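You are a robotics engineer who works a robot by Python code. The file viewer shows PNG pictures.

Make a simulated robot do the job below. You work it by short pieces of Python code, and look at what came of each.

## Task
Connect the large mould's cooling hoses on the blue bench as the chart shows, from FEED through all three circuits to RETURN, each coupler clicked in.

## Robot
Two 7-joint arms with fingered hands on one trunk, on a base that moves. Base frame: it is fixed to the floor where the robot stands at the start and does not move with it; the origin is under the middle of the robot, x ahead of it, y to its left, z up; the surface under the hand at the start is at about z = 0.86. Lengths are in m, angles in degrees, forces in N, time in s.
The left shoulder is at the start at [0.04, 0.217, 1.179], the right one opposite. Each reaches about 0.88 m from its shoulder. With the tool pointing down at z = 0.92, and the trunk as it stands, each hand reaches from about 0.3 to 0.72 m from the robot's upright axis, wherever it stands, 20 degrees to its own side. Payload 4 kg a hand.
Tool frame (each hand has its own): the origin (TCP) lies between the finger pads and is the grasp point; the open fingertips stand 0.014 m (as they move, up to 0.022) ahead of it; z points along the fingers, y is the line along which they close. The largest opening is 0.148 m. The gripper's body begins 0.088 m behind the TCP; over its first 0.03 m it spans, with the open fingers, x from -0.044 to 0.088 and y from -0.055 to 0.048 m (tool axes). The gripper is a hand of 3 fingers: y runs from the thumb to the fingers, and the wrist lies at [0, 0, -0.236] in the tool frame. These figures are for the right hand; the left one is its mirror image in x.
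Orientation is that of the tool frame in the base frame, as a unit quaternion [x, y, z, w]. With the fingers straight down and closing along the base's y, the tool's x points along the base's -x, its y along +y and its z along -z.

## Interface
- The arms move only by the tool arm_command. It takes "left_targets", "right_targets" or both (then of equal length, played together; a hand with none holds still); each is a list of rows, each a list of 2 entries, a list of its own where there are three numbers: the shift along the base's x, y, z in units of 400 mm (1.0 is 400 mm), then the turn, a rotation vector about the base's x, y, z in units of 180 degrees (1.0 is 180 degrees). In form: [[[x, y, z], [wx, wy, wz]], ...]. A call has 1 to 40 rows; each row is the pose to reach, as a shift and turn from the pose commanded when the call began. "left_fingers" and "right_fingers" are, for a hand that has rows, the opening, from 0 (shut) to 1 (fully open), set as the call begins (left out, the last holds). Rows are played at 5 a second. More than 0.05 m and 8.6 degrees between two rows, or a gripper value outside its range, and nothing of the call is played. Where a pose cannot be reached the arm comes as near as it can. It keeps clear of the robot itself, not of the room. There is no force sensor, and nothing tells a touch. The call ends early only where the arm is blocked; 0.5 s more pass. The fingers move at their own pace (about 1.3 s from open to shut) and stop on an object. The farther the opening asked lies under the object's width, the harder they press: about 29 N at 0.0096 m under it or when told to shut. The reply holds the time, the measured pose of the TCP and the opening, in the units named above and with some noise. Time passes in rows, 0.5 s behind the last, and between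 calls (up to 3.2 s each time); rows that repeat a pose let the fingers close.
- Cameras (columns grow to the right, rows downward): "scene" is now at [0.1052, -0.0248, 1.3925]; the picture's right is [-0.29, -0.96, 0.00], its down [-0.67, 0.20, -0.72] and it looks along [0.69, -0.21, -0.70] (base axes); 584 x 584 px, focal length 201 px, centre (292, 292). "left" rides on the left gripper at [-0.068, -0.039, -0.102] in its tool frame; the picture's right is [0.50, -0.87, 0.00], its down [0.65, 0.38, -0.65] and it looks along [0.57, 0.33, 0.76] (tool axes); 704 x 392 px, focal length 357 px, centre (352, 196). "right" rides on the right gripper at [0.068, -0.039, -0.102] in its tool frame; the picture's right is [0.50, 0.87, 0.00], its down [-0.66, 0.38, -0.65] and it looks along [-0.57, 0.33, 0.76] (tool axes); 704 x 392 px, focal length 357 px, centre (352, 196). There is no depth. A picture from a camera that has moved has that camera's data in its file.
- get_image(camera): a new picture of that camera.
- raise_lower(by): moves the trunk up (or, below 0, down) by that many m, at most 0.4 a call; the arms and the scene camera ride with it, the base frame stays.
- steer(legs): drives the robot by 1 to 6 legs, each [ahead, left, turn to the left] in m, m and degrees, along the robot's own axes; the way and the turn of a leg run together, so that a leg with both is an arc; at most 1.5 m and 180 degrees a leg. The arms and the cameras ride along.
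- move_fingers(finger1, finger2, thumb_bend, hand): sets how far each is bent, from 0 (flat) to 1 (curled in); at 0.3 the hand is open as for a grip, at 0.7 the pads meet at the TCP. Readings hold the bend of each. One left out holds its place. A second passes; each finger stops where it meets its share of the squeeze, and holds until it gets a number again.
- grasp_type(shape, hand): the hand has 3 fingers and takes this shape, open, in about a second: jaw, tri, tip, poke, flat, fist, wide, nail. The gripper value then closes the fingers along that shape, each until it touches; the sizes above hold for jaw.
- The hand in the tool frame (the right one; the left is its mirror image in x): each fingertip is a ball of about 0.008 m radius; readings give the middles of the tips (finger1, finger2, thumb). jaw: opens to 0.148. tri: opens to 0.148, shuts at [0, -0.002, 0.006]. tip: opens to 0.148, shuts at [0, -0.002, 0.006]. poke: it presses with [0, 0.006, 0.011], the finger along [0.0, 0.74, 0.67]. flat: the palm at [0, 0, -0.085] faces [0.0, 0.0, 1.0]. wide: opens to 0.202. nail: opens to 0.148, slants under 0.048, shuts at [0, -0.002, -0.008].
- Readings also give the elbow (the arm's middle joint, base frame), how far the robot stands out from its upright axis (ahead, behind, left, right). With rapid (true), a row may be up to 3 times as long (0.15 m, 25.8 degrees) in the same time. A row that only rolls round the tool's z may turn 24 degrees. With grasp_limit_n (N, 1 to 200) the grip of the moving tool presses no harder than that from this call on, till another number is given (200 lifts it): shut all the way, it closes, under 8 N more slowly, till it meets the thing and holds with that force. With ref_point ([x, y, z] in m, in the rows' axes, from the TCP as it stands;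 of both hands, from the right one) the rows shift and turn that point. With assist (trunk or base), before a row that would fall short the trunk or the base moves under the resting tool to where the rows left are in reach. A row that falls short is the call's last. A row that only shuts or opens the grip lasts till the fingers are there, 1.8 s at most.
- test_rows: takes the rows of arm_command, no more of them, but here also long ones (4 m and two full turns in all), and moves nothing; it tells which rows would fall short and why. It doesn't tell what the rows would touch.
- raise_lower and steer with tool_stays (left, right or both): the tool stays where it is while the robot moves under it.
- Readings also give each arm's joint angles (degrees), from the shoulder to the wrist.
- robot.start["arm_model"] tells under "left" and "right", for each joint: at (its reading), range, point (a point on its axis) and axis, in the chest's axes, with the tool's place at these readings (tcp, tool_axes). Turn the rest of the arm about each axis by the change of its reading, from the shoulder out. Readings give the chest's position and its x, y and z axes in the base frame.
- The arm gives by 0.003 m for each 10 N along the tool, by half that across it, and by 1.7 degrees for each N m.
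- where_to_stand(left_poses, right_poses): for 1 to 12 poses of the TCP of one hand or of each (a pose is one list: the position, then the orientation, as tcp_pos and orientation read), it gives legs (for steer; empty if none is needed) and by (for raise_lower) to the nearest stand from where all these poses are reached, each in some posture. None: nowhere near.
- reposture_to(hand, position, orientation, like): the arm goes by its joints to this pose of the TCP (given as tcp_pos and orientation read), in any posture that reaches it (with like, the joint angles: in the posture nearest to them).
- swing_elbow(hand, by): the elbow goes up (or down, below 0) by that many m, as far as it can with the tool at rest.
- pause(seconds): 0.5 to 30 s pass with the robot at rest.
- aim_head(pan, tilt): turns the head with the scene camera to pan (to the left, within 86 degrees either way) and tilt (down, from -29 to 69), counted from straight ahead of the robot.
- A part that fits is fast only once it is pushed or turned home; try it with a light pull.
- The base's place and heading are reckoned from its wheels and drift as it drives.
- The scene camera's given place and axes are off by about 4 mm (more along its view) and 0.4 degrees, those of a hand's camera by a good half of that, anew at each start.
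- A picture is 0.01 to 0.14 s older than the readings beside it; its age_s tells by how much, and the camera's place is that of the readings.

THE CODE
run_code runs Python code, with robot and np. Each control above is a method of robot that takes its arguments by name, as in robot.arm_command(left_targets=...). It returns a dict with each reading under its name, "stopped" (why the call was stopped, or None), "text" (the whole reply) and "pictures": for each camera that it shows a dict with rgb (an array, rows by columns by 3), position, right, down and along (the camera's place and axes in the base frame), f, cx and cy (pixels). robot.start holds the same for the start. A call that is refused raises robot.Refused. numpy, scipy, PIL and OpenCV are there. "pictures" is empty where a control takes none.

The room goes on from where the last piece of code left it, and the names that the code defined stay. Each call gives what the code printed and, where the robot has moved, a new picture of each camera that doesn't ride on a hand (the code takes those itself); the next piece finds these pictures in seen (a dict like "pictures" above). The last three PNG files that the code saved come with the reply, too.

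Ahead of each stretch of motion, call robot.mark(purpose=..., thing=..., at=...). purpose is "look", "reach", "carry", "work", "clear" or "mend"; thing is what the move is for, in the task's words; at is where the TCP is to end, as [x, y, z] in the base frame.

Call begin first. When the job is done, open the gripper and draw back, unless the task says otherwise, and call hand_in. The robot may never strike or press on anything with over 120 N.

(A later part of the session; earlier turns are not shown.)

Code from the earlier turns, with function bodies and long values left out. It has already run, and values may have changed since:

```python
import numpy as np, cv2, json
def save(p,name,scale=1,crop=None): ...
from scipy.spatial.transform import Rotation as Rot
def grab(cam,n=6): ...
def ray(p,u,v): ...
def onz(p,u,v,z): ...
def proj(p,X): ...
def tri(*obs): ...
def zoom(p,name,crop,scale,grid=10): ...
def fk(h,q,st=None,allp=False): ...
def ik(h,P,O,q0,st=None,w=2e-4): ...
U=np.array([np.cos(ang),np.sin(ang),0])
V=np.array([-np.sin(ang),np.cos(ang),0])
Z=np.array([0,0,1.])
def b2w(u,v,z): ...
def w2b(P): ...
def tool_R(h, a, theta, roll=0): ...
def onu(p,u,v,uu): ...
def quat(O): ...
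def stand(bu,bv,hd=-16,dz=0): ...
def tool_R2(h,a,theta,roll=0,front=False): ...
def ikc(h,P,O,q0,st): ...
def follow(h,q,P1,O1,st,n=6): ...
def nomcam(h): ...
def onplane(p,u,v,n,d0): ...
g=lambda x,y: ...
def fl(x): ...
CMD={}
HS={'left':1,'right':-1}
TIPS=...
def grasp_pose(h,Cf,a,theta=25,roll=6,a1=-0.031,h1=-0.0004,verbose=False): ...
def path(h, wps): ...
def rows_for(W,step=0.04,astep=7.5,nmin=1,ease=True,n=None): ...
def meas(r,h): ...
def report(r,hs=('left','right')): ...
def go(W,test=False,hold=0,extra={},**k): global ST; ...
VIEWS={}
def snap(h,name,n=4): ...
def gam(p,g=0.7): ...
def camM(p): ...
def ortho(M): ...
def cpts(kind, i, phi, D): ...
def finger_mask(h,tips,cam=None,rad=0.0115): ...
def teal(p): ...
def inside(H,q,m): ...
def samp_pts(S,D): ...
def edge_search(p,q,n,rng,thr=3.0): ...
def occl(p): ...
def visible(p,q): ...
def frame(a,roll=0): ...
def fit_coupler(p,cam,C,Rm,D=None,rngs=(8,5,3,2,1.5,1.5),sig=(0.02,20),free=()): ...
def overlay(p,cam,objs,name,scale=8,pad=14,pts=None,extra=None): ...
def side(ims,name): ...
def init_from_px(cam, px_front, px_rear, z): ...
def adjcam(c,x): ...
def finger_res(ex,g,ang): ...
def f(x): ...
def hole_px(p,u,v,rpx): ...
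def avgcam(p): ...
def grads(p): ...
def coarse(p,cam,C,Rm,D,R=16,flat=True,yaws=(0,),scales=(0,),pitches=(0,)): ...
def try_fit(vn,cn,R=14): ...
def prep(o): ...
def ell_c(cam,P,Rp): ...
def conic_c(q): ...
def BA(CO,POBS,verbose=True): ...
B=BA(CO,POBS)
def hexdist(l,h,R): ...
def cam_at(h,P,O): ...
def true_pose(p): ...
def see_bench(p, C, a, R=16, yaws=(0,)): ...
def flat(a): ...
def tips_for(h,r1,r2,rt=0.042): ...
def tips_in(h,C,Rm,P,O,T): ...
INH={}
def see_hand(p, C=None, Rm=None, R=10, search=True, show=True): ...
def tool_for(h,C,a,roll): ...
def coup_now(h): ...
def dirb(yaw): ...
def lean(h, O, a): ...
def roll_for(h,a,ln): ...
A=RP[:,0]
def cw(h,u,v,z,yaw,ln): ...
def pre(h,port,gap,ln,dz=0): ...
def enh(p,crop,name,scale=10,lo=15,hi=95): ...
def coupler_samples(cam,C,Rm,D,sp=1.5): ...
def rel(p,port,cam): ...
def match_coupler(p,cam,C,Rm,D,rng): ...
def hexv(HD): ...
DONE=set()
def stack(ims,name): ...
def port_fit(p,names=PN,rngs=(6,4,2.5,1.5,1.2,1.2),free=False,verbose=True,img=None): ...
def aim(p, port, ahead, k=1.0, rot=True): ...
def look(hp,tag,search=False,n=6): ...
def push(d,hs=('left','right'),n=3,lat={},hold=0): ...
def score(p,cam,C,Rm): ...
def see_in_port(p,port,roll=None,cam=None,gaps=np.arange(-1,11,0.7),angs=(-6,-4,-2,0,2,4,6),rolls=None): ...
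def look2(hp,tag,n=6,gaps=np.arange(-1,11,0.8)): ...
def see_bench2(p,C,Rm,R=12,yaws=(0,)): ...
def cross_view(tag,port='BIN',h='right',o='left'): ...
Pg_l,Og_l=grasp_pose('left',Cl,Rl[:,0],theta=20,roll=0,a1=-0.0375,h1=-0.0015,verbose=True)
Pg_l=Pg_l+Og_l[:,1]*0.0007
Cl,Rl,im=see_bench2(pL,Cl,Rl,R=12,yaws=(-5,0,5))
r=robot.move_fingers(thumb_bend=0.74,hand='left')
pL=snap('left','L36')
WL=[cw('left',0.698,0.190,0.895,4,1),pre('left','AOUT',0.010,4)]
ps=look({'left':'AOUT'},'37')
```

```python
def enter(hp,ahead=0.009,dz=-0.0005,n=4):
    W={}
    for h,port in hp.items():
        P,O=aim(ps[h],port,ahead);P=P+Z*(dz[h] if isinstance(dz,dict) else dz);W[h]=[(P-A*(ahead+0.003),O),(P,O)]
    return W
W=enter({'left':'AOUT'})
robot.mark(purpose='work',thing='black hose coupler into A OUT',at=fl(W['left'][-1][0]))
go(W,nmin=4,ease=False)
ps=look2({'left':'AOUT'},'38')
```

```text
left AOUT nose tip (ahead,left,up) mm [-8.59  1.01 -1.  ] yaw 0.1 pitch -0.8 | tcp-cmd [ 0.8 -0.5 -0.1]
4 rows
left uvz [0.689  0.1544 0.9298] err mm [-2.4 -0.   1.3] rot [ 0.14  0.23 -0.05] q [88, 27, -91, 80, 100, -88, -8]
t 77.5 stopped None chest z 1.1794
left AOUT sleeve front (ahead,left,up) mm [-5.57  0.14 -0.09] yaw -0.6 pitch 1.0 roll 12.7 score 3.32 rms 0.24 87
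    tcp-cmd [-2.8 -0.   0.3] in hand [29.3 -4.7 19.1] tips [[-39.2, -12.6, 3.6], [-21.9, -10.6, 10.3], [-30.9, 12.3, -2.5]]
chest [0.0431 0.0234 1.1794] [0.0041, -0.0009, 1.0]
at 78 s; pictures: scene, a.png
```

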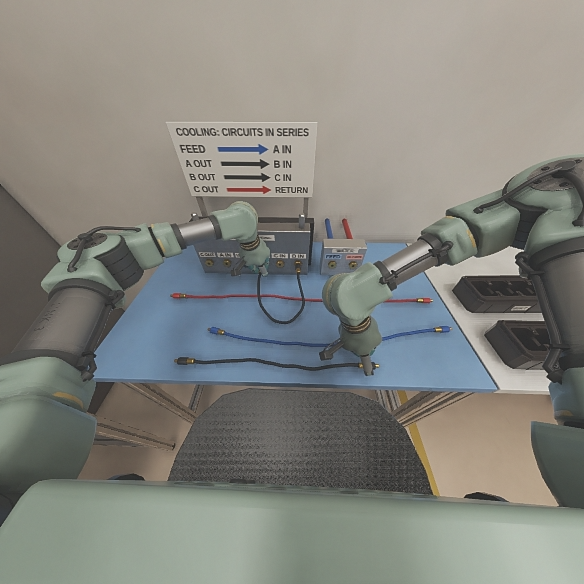

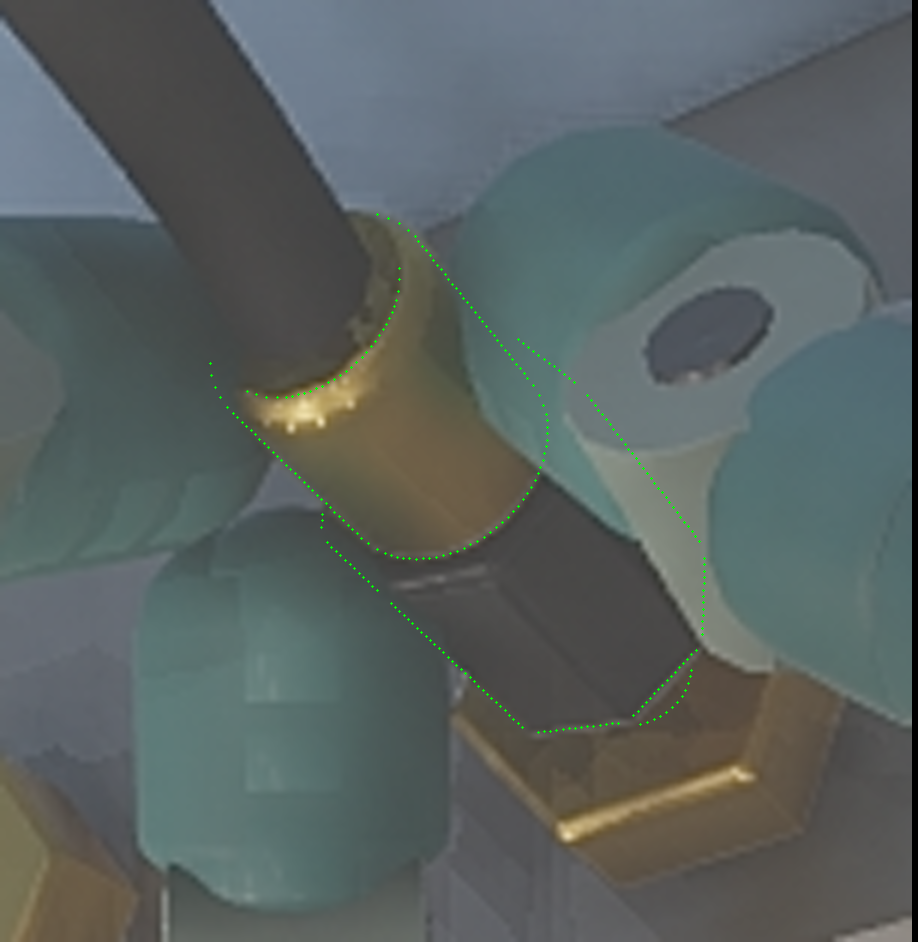

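```python
robot.mark(purpose='work',thing='black hose coupler into A OUT',at=fl(CMD['left'][0]+A*0.011))
push(0.011,['left'],n=4)
ps=look2({'left':'AOUT'},'39',gaps=np.arange(-2,8,0.8))
```

```text
4 rows
left uvz [0.6976 0.1526 0.9283] err mm [-4.8 -1.9 -0.2] rot [0.19 0.61 0.07] q [87, 26, -90, 77, 101, -88, -11]
t 78.8 stopped None chest z 1.1794
left AOUT sleeve front (ahead,left,up) mm [ 0.55 -0.01  0.  ] yaw -1.5 pitch 2.9 roll 12.1 score 2.89 rms 0.25 81
    tcp-cmd [-4.7 -0.5 -0.4] in hand [26.8 -4.8 17.2] tips [[-37.2, -11.9, 2.8], [-21.2, -10.8, 9.6], [-28.2, 11.6, -2.1]]
chest [0.041  0.0228 1.1794] [0.0021, -0.0002, 1.0]
at 79 s; pictures: scene, a.png
```

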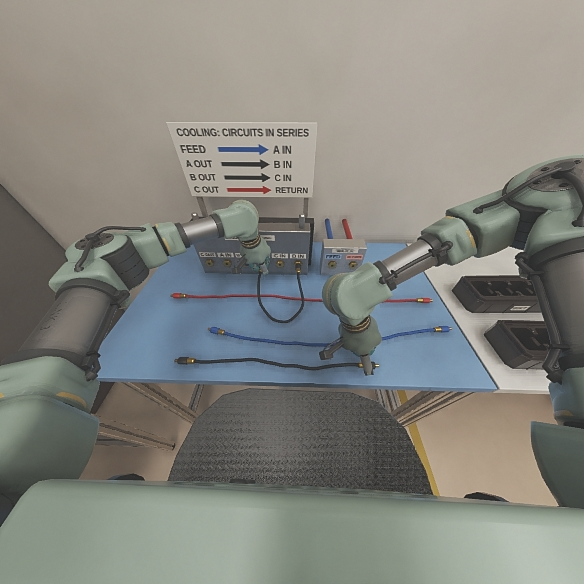

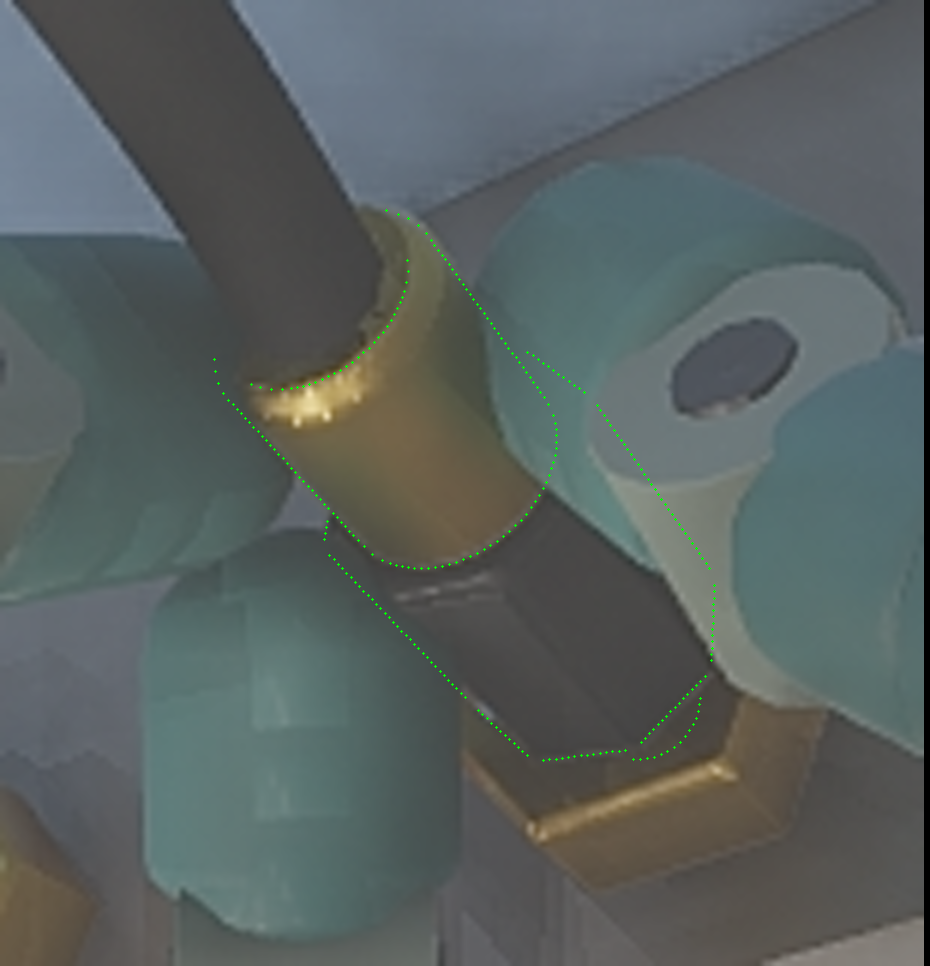

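```python
robot.mark(purpose='work',thing='light pull on the coupler at A OUT',at=fl(CMD['left'][0]-A*0.010))
push(-0.010,['left'],n=3)
ps=look2({'left':'AOUT'},'40',gaps=np.arange(-2,8,0.8))
```

```text
3 rows
left uvz [0.6945 0.1523 0.9281] err mm [ 2.1 -2.1 -0.4] rot [0.15 0.01 0.07] q [87, 27, -90, 80, 100, -88, -9]
t 79.8 stopped None chest z 1.1786
left AOUT sleeve front (ahead,left,up) mm [ 0.73  0.07 -0.09] yaw -1.2 pitch 2.4 roll 12.1 score 2.83 rms 0.3 75
    tcp-cmd [ 3.8 -0.5 -0.4] in hand [28.2 -5.  18.2] tips [[-37.8, -10.7, 2.8], [-21.2, -11.2, 9.2], [-29.7, 11.7, -2.2]]
chest [0.0465 0.0218 1.1786] [0.0057, -0.0015, 1.0]
at 80 s; pictures: scene, a.png
```

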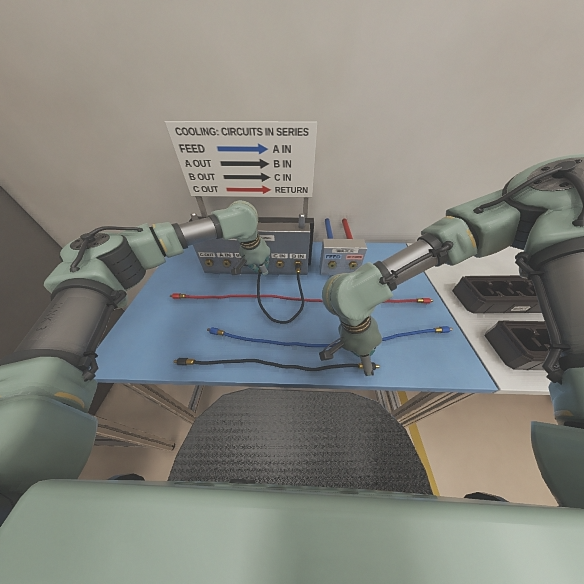

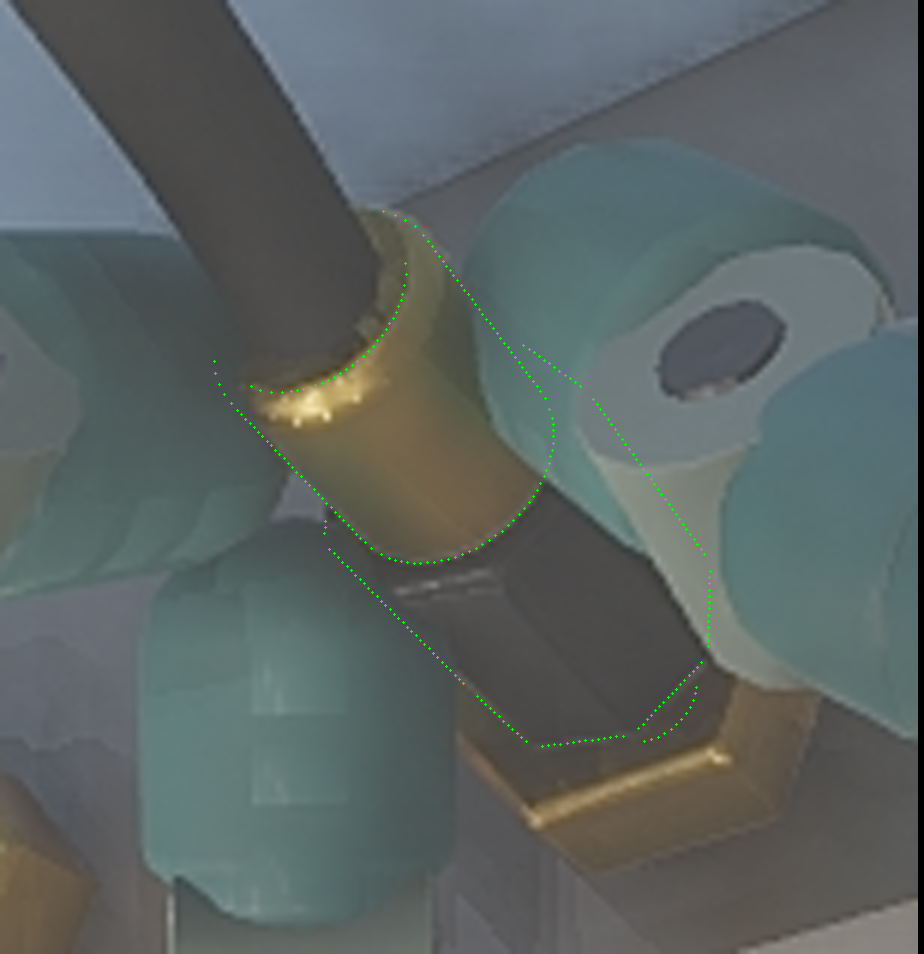

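```python
robot.mark(purpose='clear',thing='black hose coupler at A OUT',at=fl(CMD['left'][0]))
r=robot.move_fingers(finger1=0.697,finger2=0.681,thumb_bend=0.53,hand='left');ST=r
print(r['left_bend'],r['left_fingertips'],r['stopped']);report(r)
DONE.add('AOUT')
pR=snap('right','R41',6)
Cr,Rr,im=see_bench2(pR,*B['cs']['blk1R'],R=20,yaws=(-4,0,4));side([im],'a.png')
print('prior',w2b(B['cs']['blk1R'][0]),'roll',np.degrees(np.arcsin(Rr[2,1])))
pL=snap('left','L41');save(pL,'b.png',1.5)
```

```text
[0.69, 0.68, 0.51] [[-0.0105, 0.0023, 0.0064], [0.0117, 0.0039, 0.0053], [0.0006, -0.0462, 0.0075]] None
left uvz [0.6913 0.1501 0.9293] err mm [-1.1 -4.4  0.8] rot [-0.17  0.19 -0.22] q [87, 27, -90, 80, 100, -88, -9]
right uvz [ 0.3923 -0.1504  0.907 ] err mm [-0.8 -0.4  0.4] rot [ 0.07  0.11 -0.12] q [109, 20, -125, 129, 120, -93, 129]
t 80.8 stopped None chest z 1.18
right coupler [ 0.3784 -0.1817  0.87  ] axis [ 0.0023 -1.      0.0094] n 188 rms 0.24 track mm [-0.3 -0.6  0.3] tips [[-36.7, -19.8, 28.1], [-20.1, -19.8, 34.0], [-28.4, 25.2, 31.2]]
prior [ 0.3783 -0.1829  0.8699] roll -0.1513320091817537
at 81 s; pictures: scene, a.png, b.png
```

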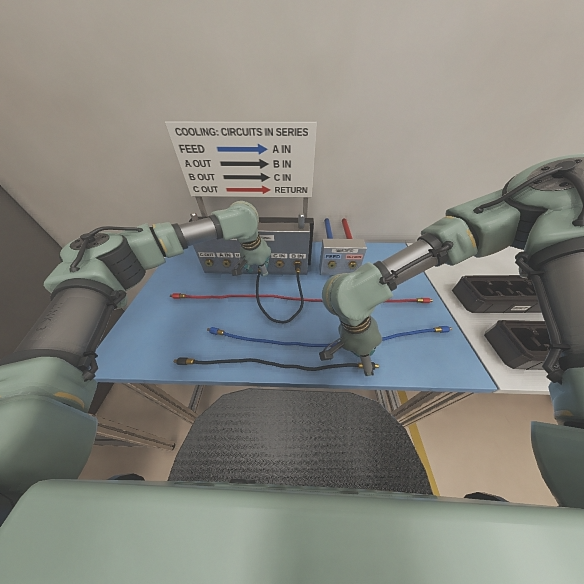

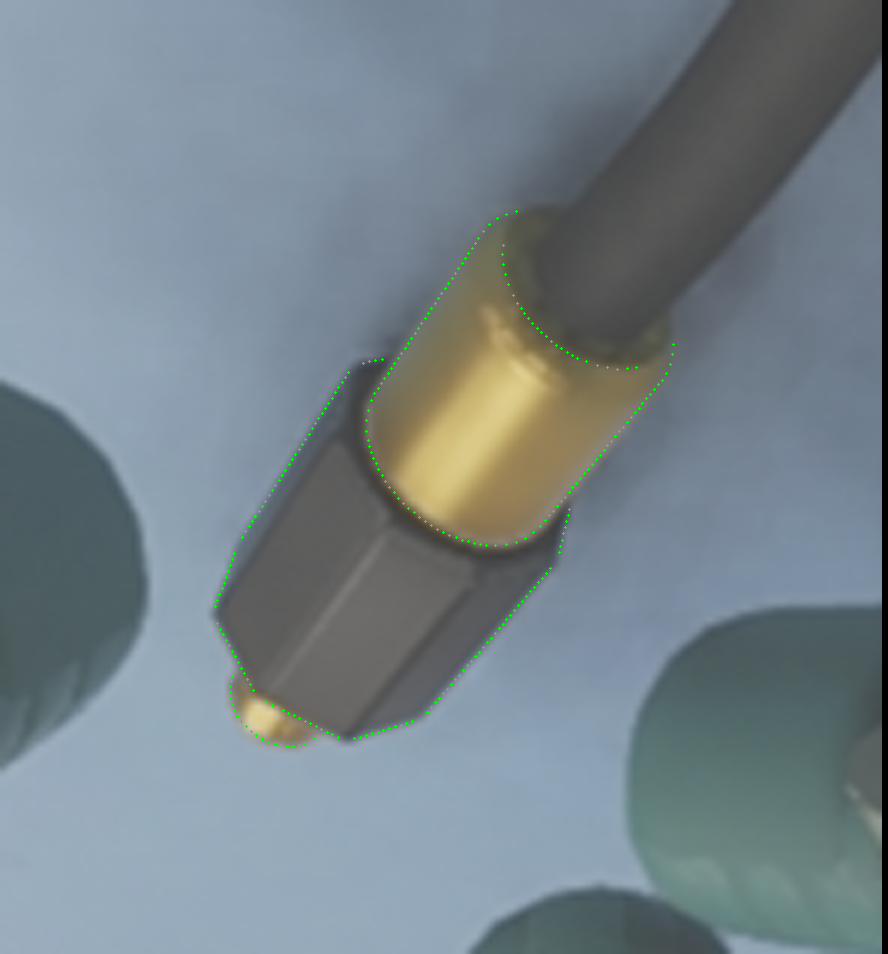

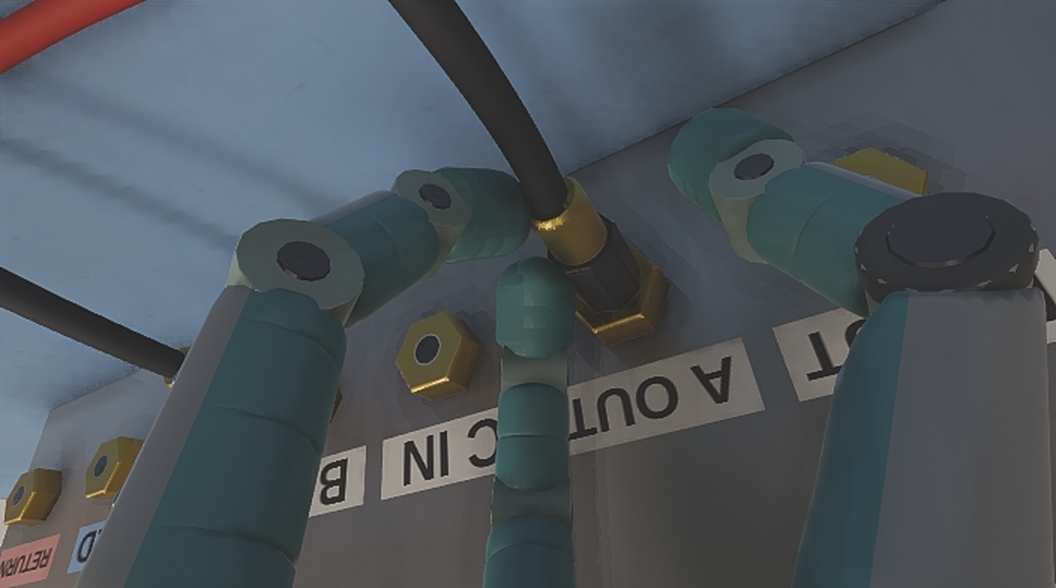

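```python
def gp(h,C,Rm,theta=21,cl=0.0,up=0.0,level=True,a1=-0.0375):
    a=flat(Rm[:,0]) if level else Rm[:,0]
    P,O=grasp_pose(h,C,a,theta=theta,roll=0,a1=a1,h1=-0.0015);return P+O[:,1]*cl+Z*up,O
def leave(h,goal,zm=0.985,f=0.6):
    P0,O0=CMD[h];Pg,Og=goal;s=-HS[h]
    Pm=P0+(Pg-P0)*0.62;Pm[2]=zm
    return [(P0+s*V*0.006+Z*0.012-U*0.002,O0),(P0+s*V*0.002+Z*0.045-U*0.025,O0),(Pm,(Rot.from_matrix(Og@O0.T)**f).as_matrix()@O0),goal]
Cl,Rl=B['cs']['blk1L']
WL=leave('left',gp('left',Cl,Rl,cl=0.004,up=0.024))
go({'left':WL},test=True)
robot.mark(purpose='reach',thing='second black hose, left coupler',at=fl(WL[-1][0]))
go({'left':WL})
pL=snap('left','L42',6)
Cl,Rl,im=see_bench2(pL,Cl,Rl,R=20,yaws=(-4,0,4))
pR=snap('right','R42',6)
Cr,Rr,im2=see_bench2(pR,Cr,Rr,R=10);side([im,im2],'a.png')
print('prior',w2b(B['cs']['blk1L'][0]))
```

```text
23 rows: every row is in reach
left fingertips at the last pose, as now bent (base frame): [[0.46, 0.183, 0.891], [0.467, 0.201, 0.899], [0.417, 0.205, 0.894]]
23 rows
left uvz [0.3901 0.3105 0.9012] err mm [0.7 0.9 0.6] rot [ 0.15 -0.09 -0.13] q [110, 43, -129, 135, 112, -100, 120]
t 86.0 stopped None chest z 1.1792
left coupler [0.3744 0.3415 0.8695] axis [-0.0093  0.9999  0.0126] n 196 rms 0.23 track mm [-0.2  0.3  0.4] tips [[-37.7, -20.1, 22.8], [-20.1, -21.0, 29.1], [-28.9, 25.3, 26.2]]
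right coupler [ 0.3784 -0.1833  0.8697] axis [ 0.0021 -1.      0.0091] n 187 rms 0.23 track mm [0.2 0.5 0.6] tips [[-38.3, -19.9, 28.4], [-21.7, -19.8, 34.4], [-30.0, 25.2, 31.6]]
prior [0.3742 0.3422 0.8699]
at 86 s; pictures: scene, a.png
```

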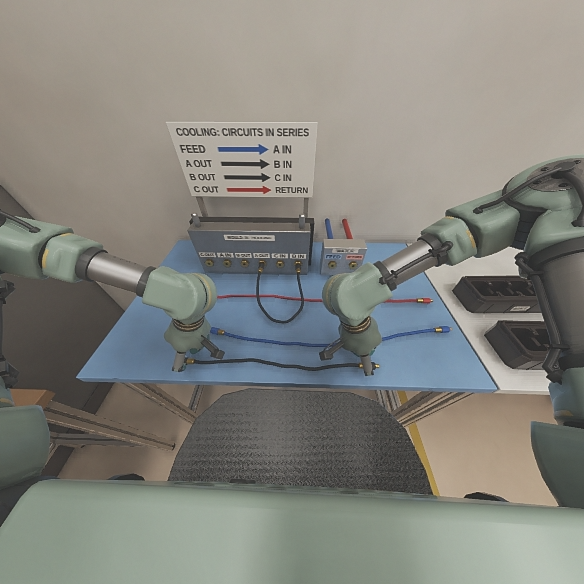

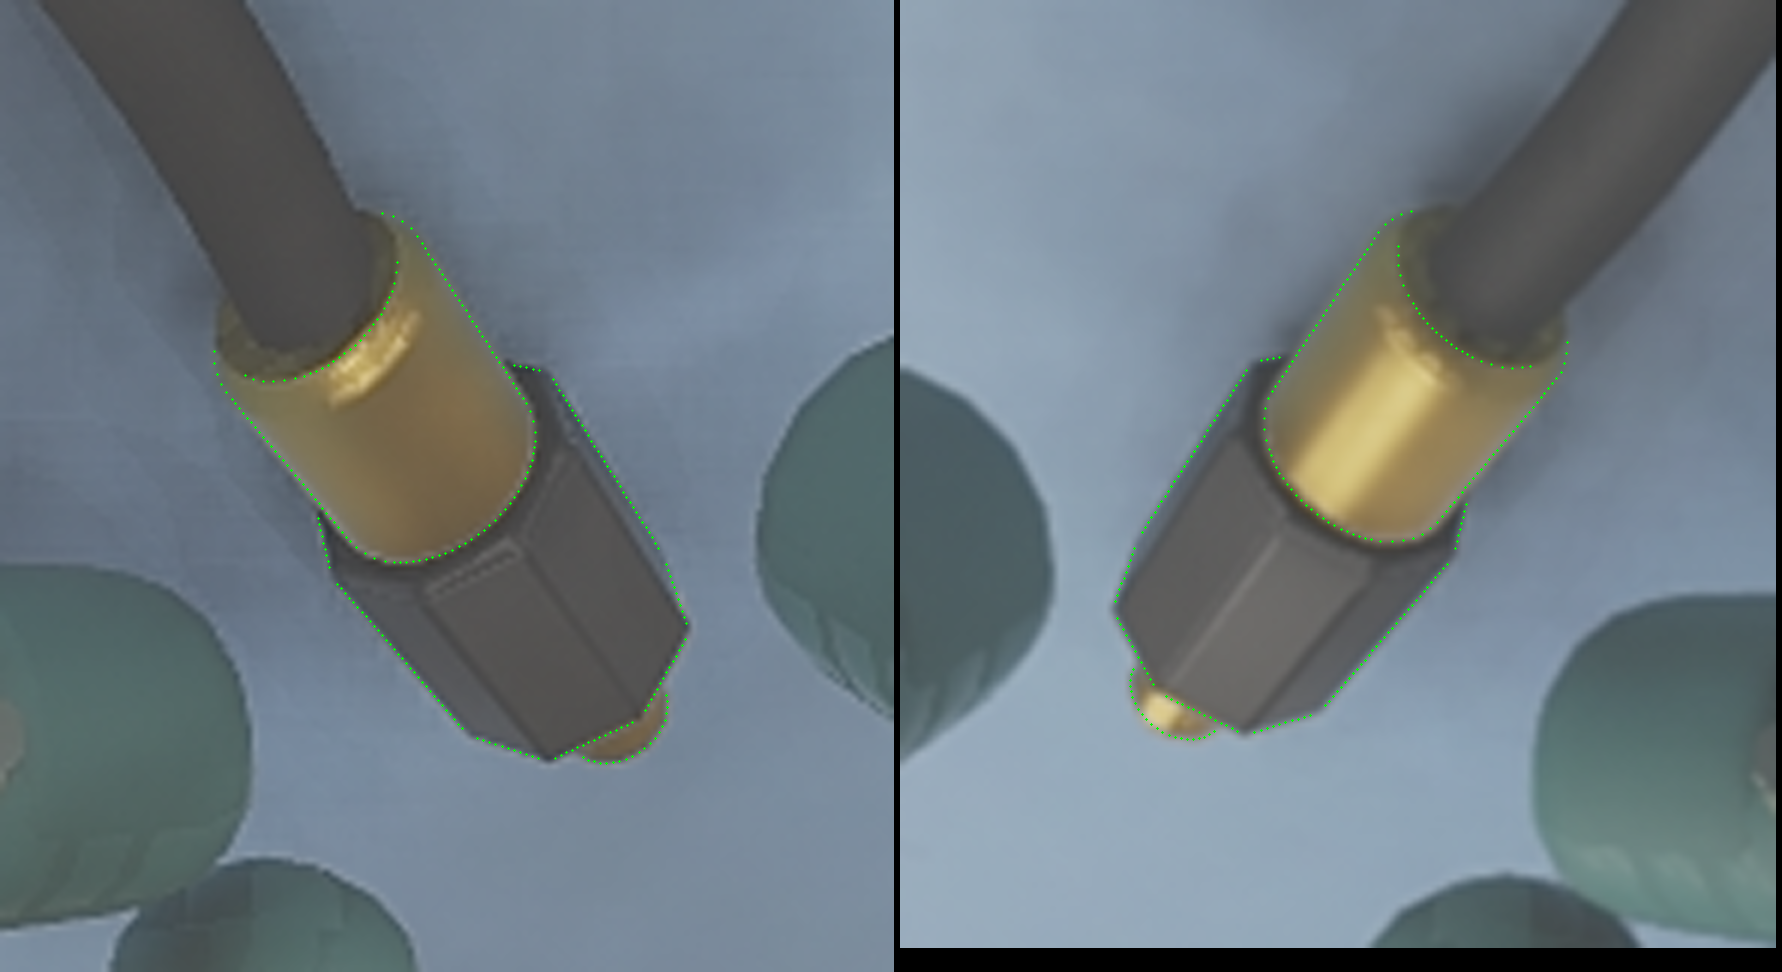

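```python
def down(CR,theta=20,level=True):
    W={}
    for h,(C,Rm) in CR.items():
        W[h]=[gp(h,C,Rm,theta,cl=0.003,up=0.007,level=level),gp(h,C,Rm,theta,cl=0.0008,level=level)]
    return W
def check(CR,tag):
    ims=[];out={}
    for h,(C,Rm) in CR.items():
        p=snap(h,h[0].upper()+tag,6);C,Rm,im=see_bench2(p,C,Rm,R=12,yaws=(-3,0,3));ims.append(im);out[h]=(C,Rm)
    side(ims,'a.png');return out
CR={'left':(Cl,Rl),'right':(Cr,Rr)}
W=down(CR)
robot.mark(purpose='reach',thing='second black hose, both couplers',at=fl(W['right'][-1][0]))
go(W,nmin=4)
CR=check(CR,'43')
```

```text
4 rows
left uvz [0.3853 0.3079 0.8767] err mm [-1.2 -1.   0.5] rot [-0.21 -0.04  0.11] q [106, 44, -129, 135, 108, -98, 121]
right uvz [ 0.39   -0.1502  0.8767] err mm [-0.3  0.4  0.4] rot [-0.15 -0.06  0.21] q [105, 20, -125, 129, 115, -93, 130]
t 87.6 stopped None chest z 1.1767
left coupler [0.3755 0.3424 0.8694] axis [-0.0092  0.9999  0.013 ] n 170 rms 0.27 track mm [-1.  -1.1  0.7] tips [[-38.1, -14.2, -0.8], [-21.9, -16.9, 4.5], [-31.0, 29.3, 1.9]]
right coupler [ 0.378  -0.1824  0.8688] axis [ 0.0005 -1.      0.0081] n 174 rms 0.23 track mm [-0.2 -0.2  0.7] tips [[-37.1, -17.4, -1.0], [-20.5, -17.4, 4.8], [-28.8, 27.6, 2.1]]
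at 88 s; pictures: scene, a.png
```

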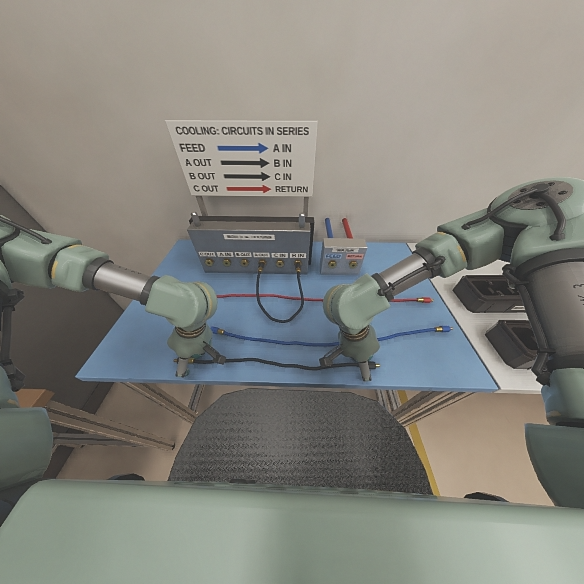

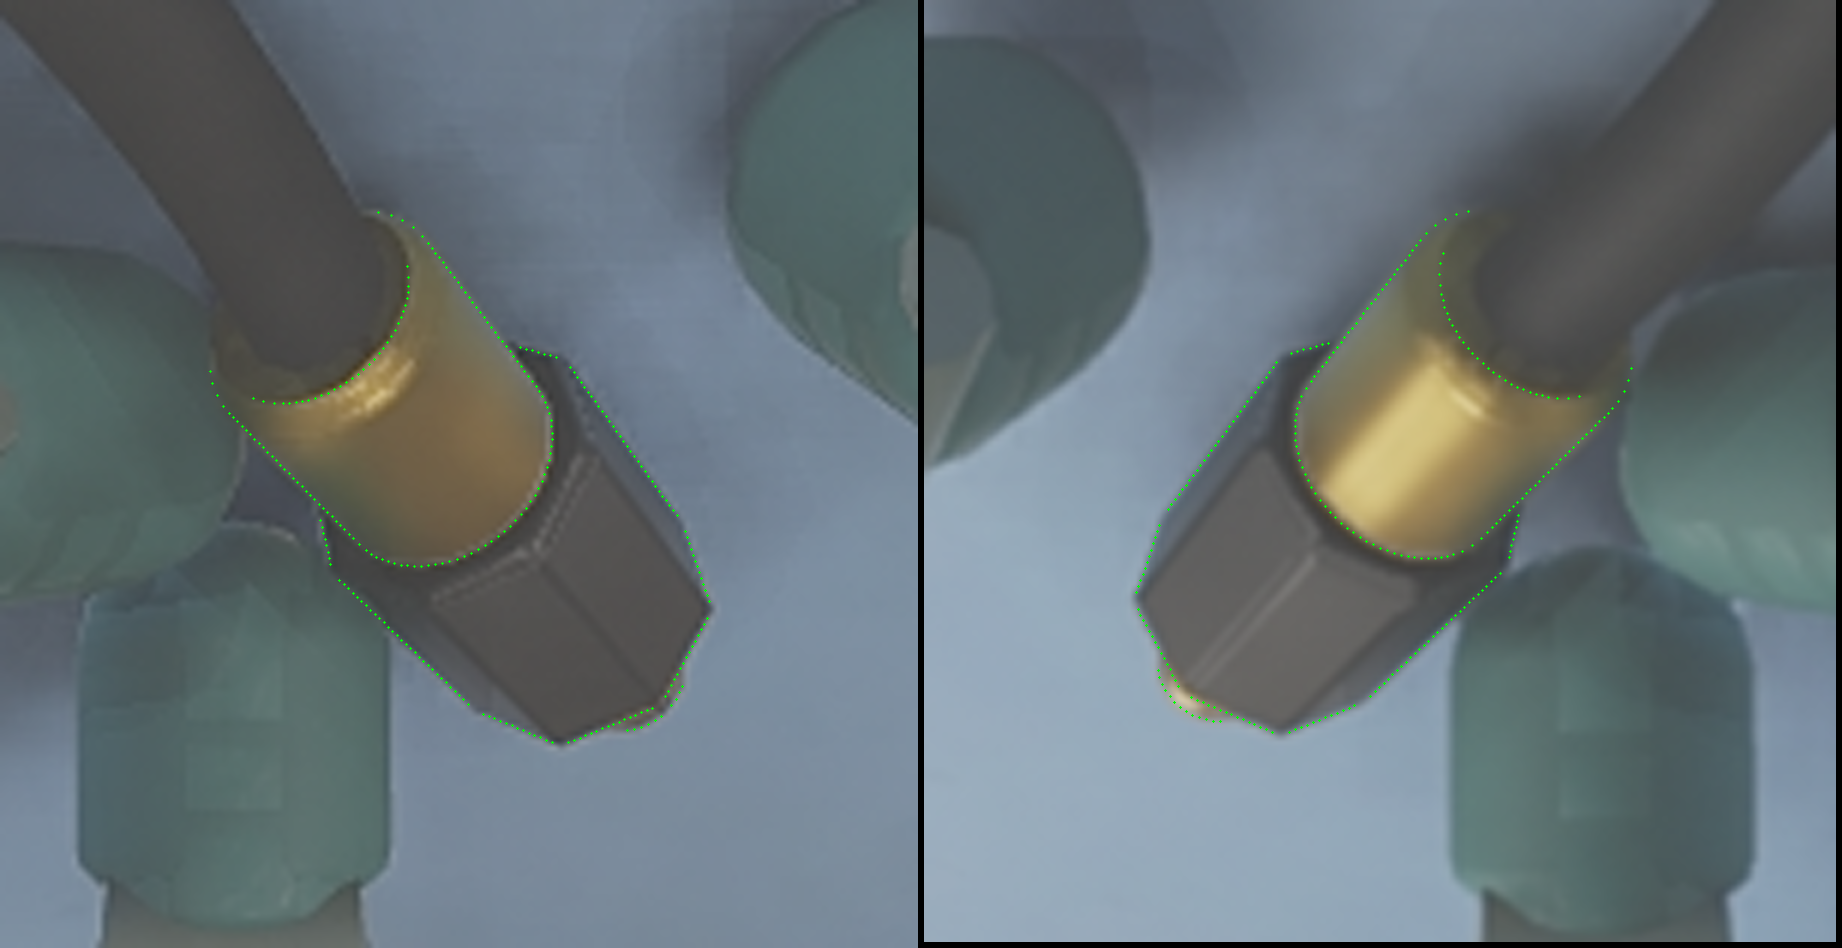

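```python
def close(hs,thing,tag):
    global ST
    ims=[]
    for h in hs:
        robot.mark(purpose='reach',thing=thing+', '+h+' coupler',at=fl(CMD[h][0]))
        r=robot.move_fingers(thumb_bend=0.74,hand=h);ST=r
        print(h,r[h+'_bend'],r[h+'_fingertips'],r['stopped'])
    report(r,hs)
    for h in hs:
        C,Rm=INH[h];INH[h]=(np.array([C[0],-0.004,C[2]+0.001]),Rm)
        p=snap(h,h[0].upper()+tag,6);ims.append(see_hand(p,R=14))
    side(ims,'a.png')
close(['left','right'],'second black hose','44')
```

```text
left [0.68, 0.66, 0.69] [[-0.0061, 0.0093, 0.0084], [0.0129, 0.0085, 0.0073], [0.0001, -0.0169, 0.0096]] None
right [0.68, 0.66, 0.68] [[0.0064, 0.0083, 0.0075], [-0.0128, 0.0081, 0.0057], [-0.0001, -0.0158, 0.0094]] None
left uvz [0.3869 0.3072 0.8805] err mm [ 0.3 -1.7  4.3] rot [-0.11 -0.06 -0.15] q [106, 44, -129, 135, 109, -99, 120]
right uvz [ 0.3912 -0.1497  0.8779] err mm [0.9 1.  1.6] rot [-0.16 -0.03  0.37] q [105, 20, -125, 129, 115, -93, 130]
t 90.5 stopped None chest z 1.1768
left in hand [27.48 -0.96 19.24] axis [0.9437 0.0809 0.3206] | world yaw 85.0 pitch 1.1 roll -7.0 n 103 rms 0.32
    tips [[-44.3, -11.5, -1.1], [-21.4, -14.7, 4.4], [-30.9, 12.6, 2.0]] [0.66, 0.67, 0.7]
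right in hand [-22.76  -8.55  14.77] axis [-0.9246  0.0489  0.3779] | world yaw -86.0 pitch -2.1 roll 2.6 n 46 rms 0.43
    tips [[-28.9, -18.1, -5.2], [-11.8, -17.4, 3.8], [-23.3, 6.3, -3.3]] [0.68, 0.66, 0.68]
at 91 s; pictures: scene, a.png
```

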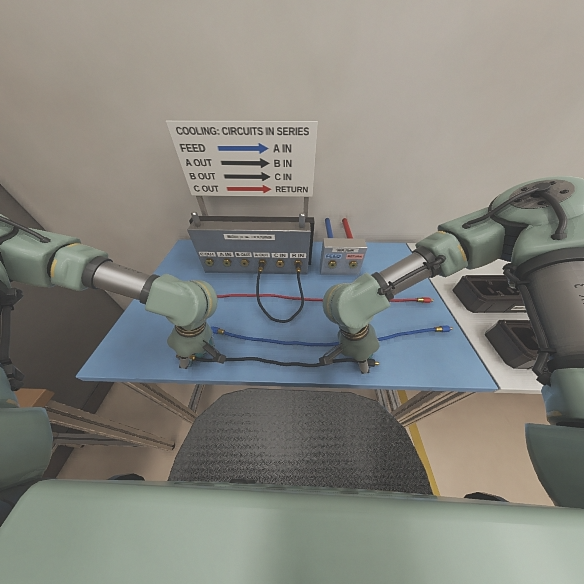

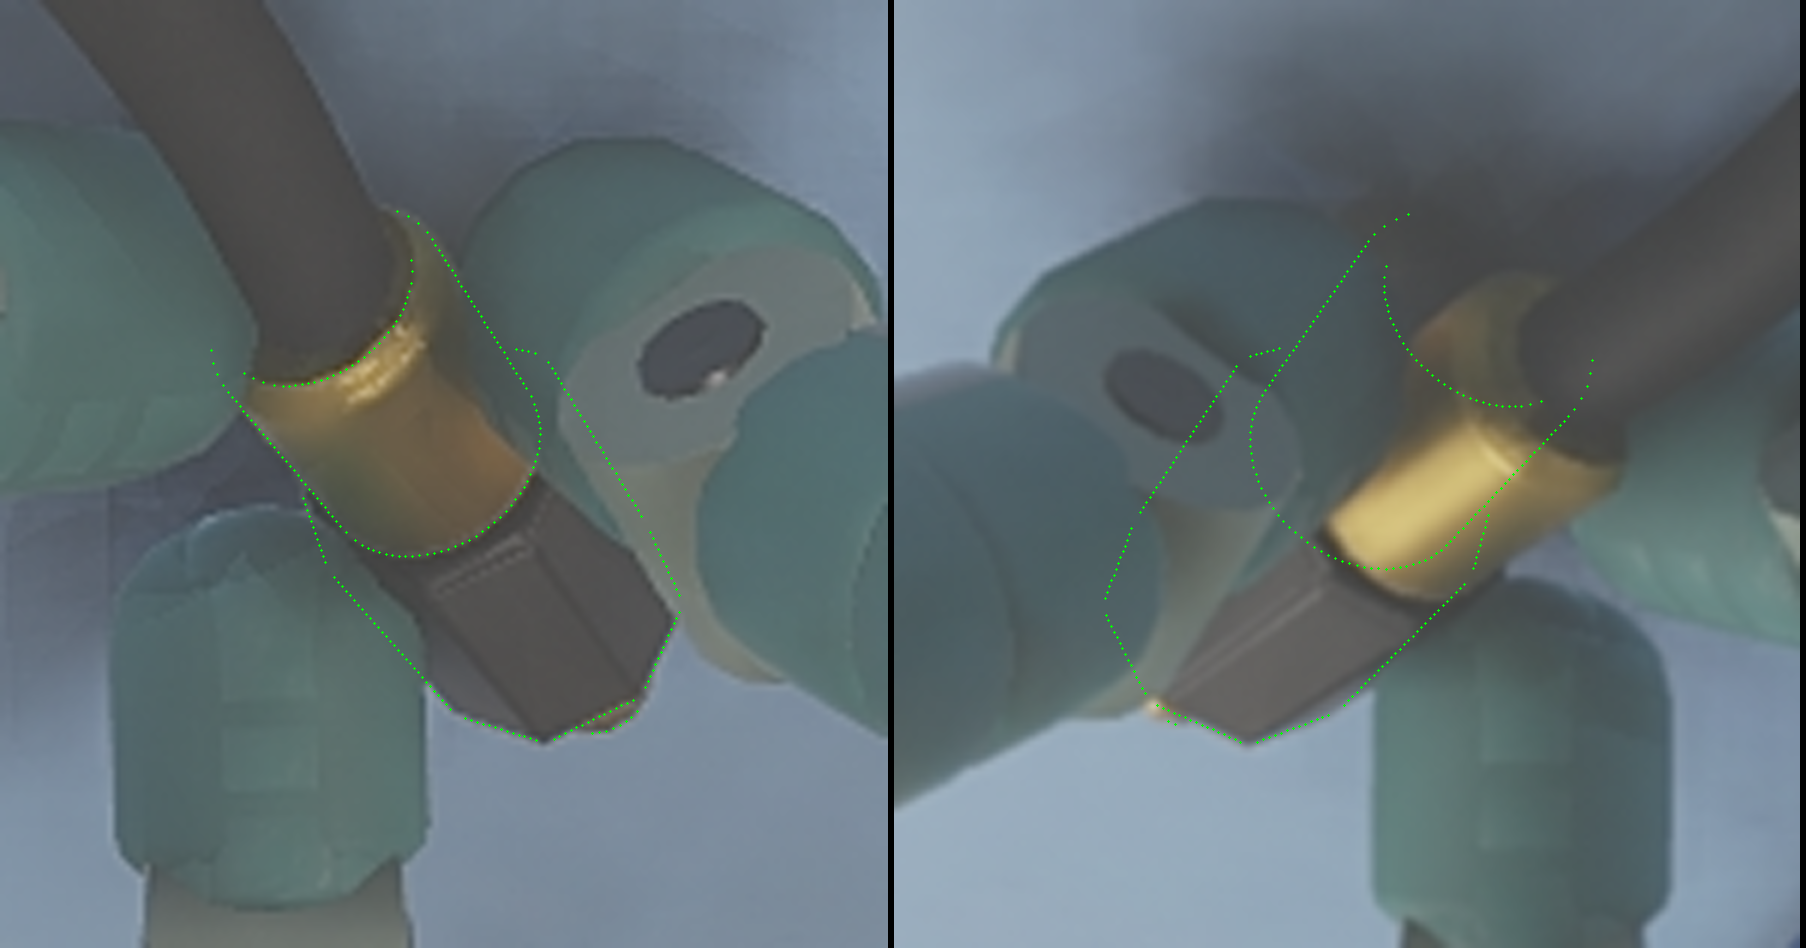

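```python
print(ST['left_fingertips'],ST['right_fingertips'],ST['left_bend'],ST['right_bend'])
pL=snap('left','L45',6);pR=snap('right','R45',6)
i1=see_hand(pL,search=False)
INH['right']=(np.array([-0.028,-0.004,0.019]),INH['right'][1]);INH['right']=(INH['right'][0],VIEWS['R27']['inh'][1])
i2=see_hand(pR,R=14);side([i1,i2],'a.png')
side([cv2.resize(gam(p)['rgb'][40:260,150:560].astype(np.uint8),None,fx=2.2,fy=2.2,interpolation=cv2.INTER_CUBIC) for p in (pL,pR)],'b.png')
side([cv2.resize(gam(VIEWS[k])['rgb'][40:260,150:560].astype(np.uint8),None,fx=2.2,fy=2.2,interpolation=cv2.INTER_CUBIC) for k in ('L37','R27')],'c.png')
```

```text
[[-0.0151, 0.007, 0.0044], [0.0082, 0.0113, 0.0061], [-0.0006, -0.0162, 0.0093]] [[0.0064, 0.0083, 0.0075], [-0.0128, 0.0081, 0.0057], [-0.0001, -0.0158, 0.0094]] [0.66, 0.67, 0.7] [0.68, 0.66, 0.68]
left in hand [27.17 -1.08 18.9 ] axis [0.9429 0.082  0.3228] | world yaw 84.9 pitch 0.9 roll -7.1 n 102 rms 0.31
    tips [[-43.9, -11.6, -1.5], [-21.0, -14.8, 4.1], [-30.5, 12.5, 1.7]] [0.66, 0.67, 0.7]
right in hand [-22.99  -8.01  15.59] axis [-0.8831  0.1263  0.4519] | world yaw -81.5 pitch -6.9 roll 3.3 n 45 rms 0.52
    tips [[-27.6, -19.6, -7.1], [-11.4, -17.9, 3.3], [-24.0, 5.0, -4.7]] [0.68, 0.66, 0.68]
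at 91 s; pictures: a.png, b.png, c.png
```

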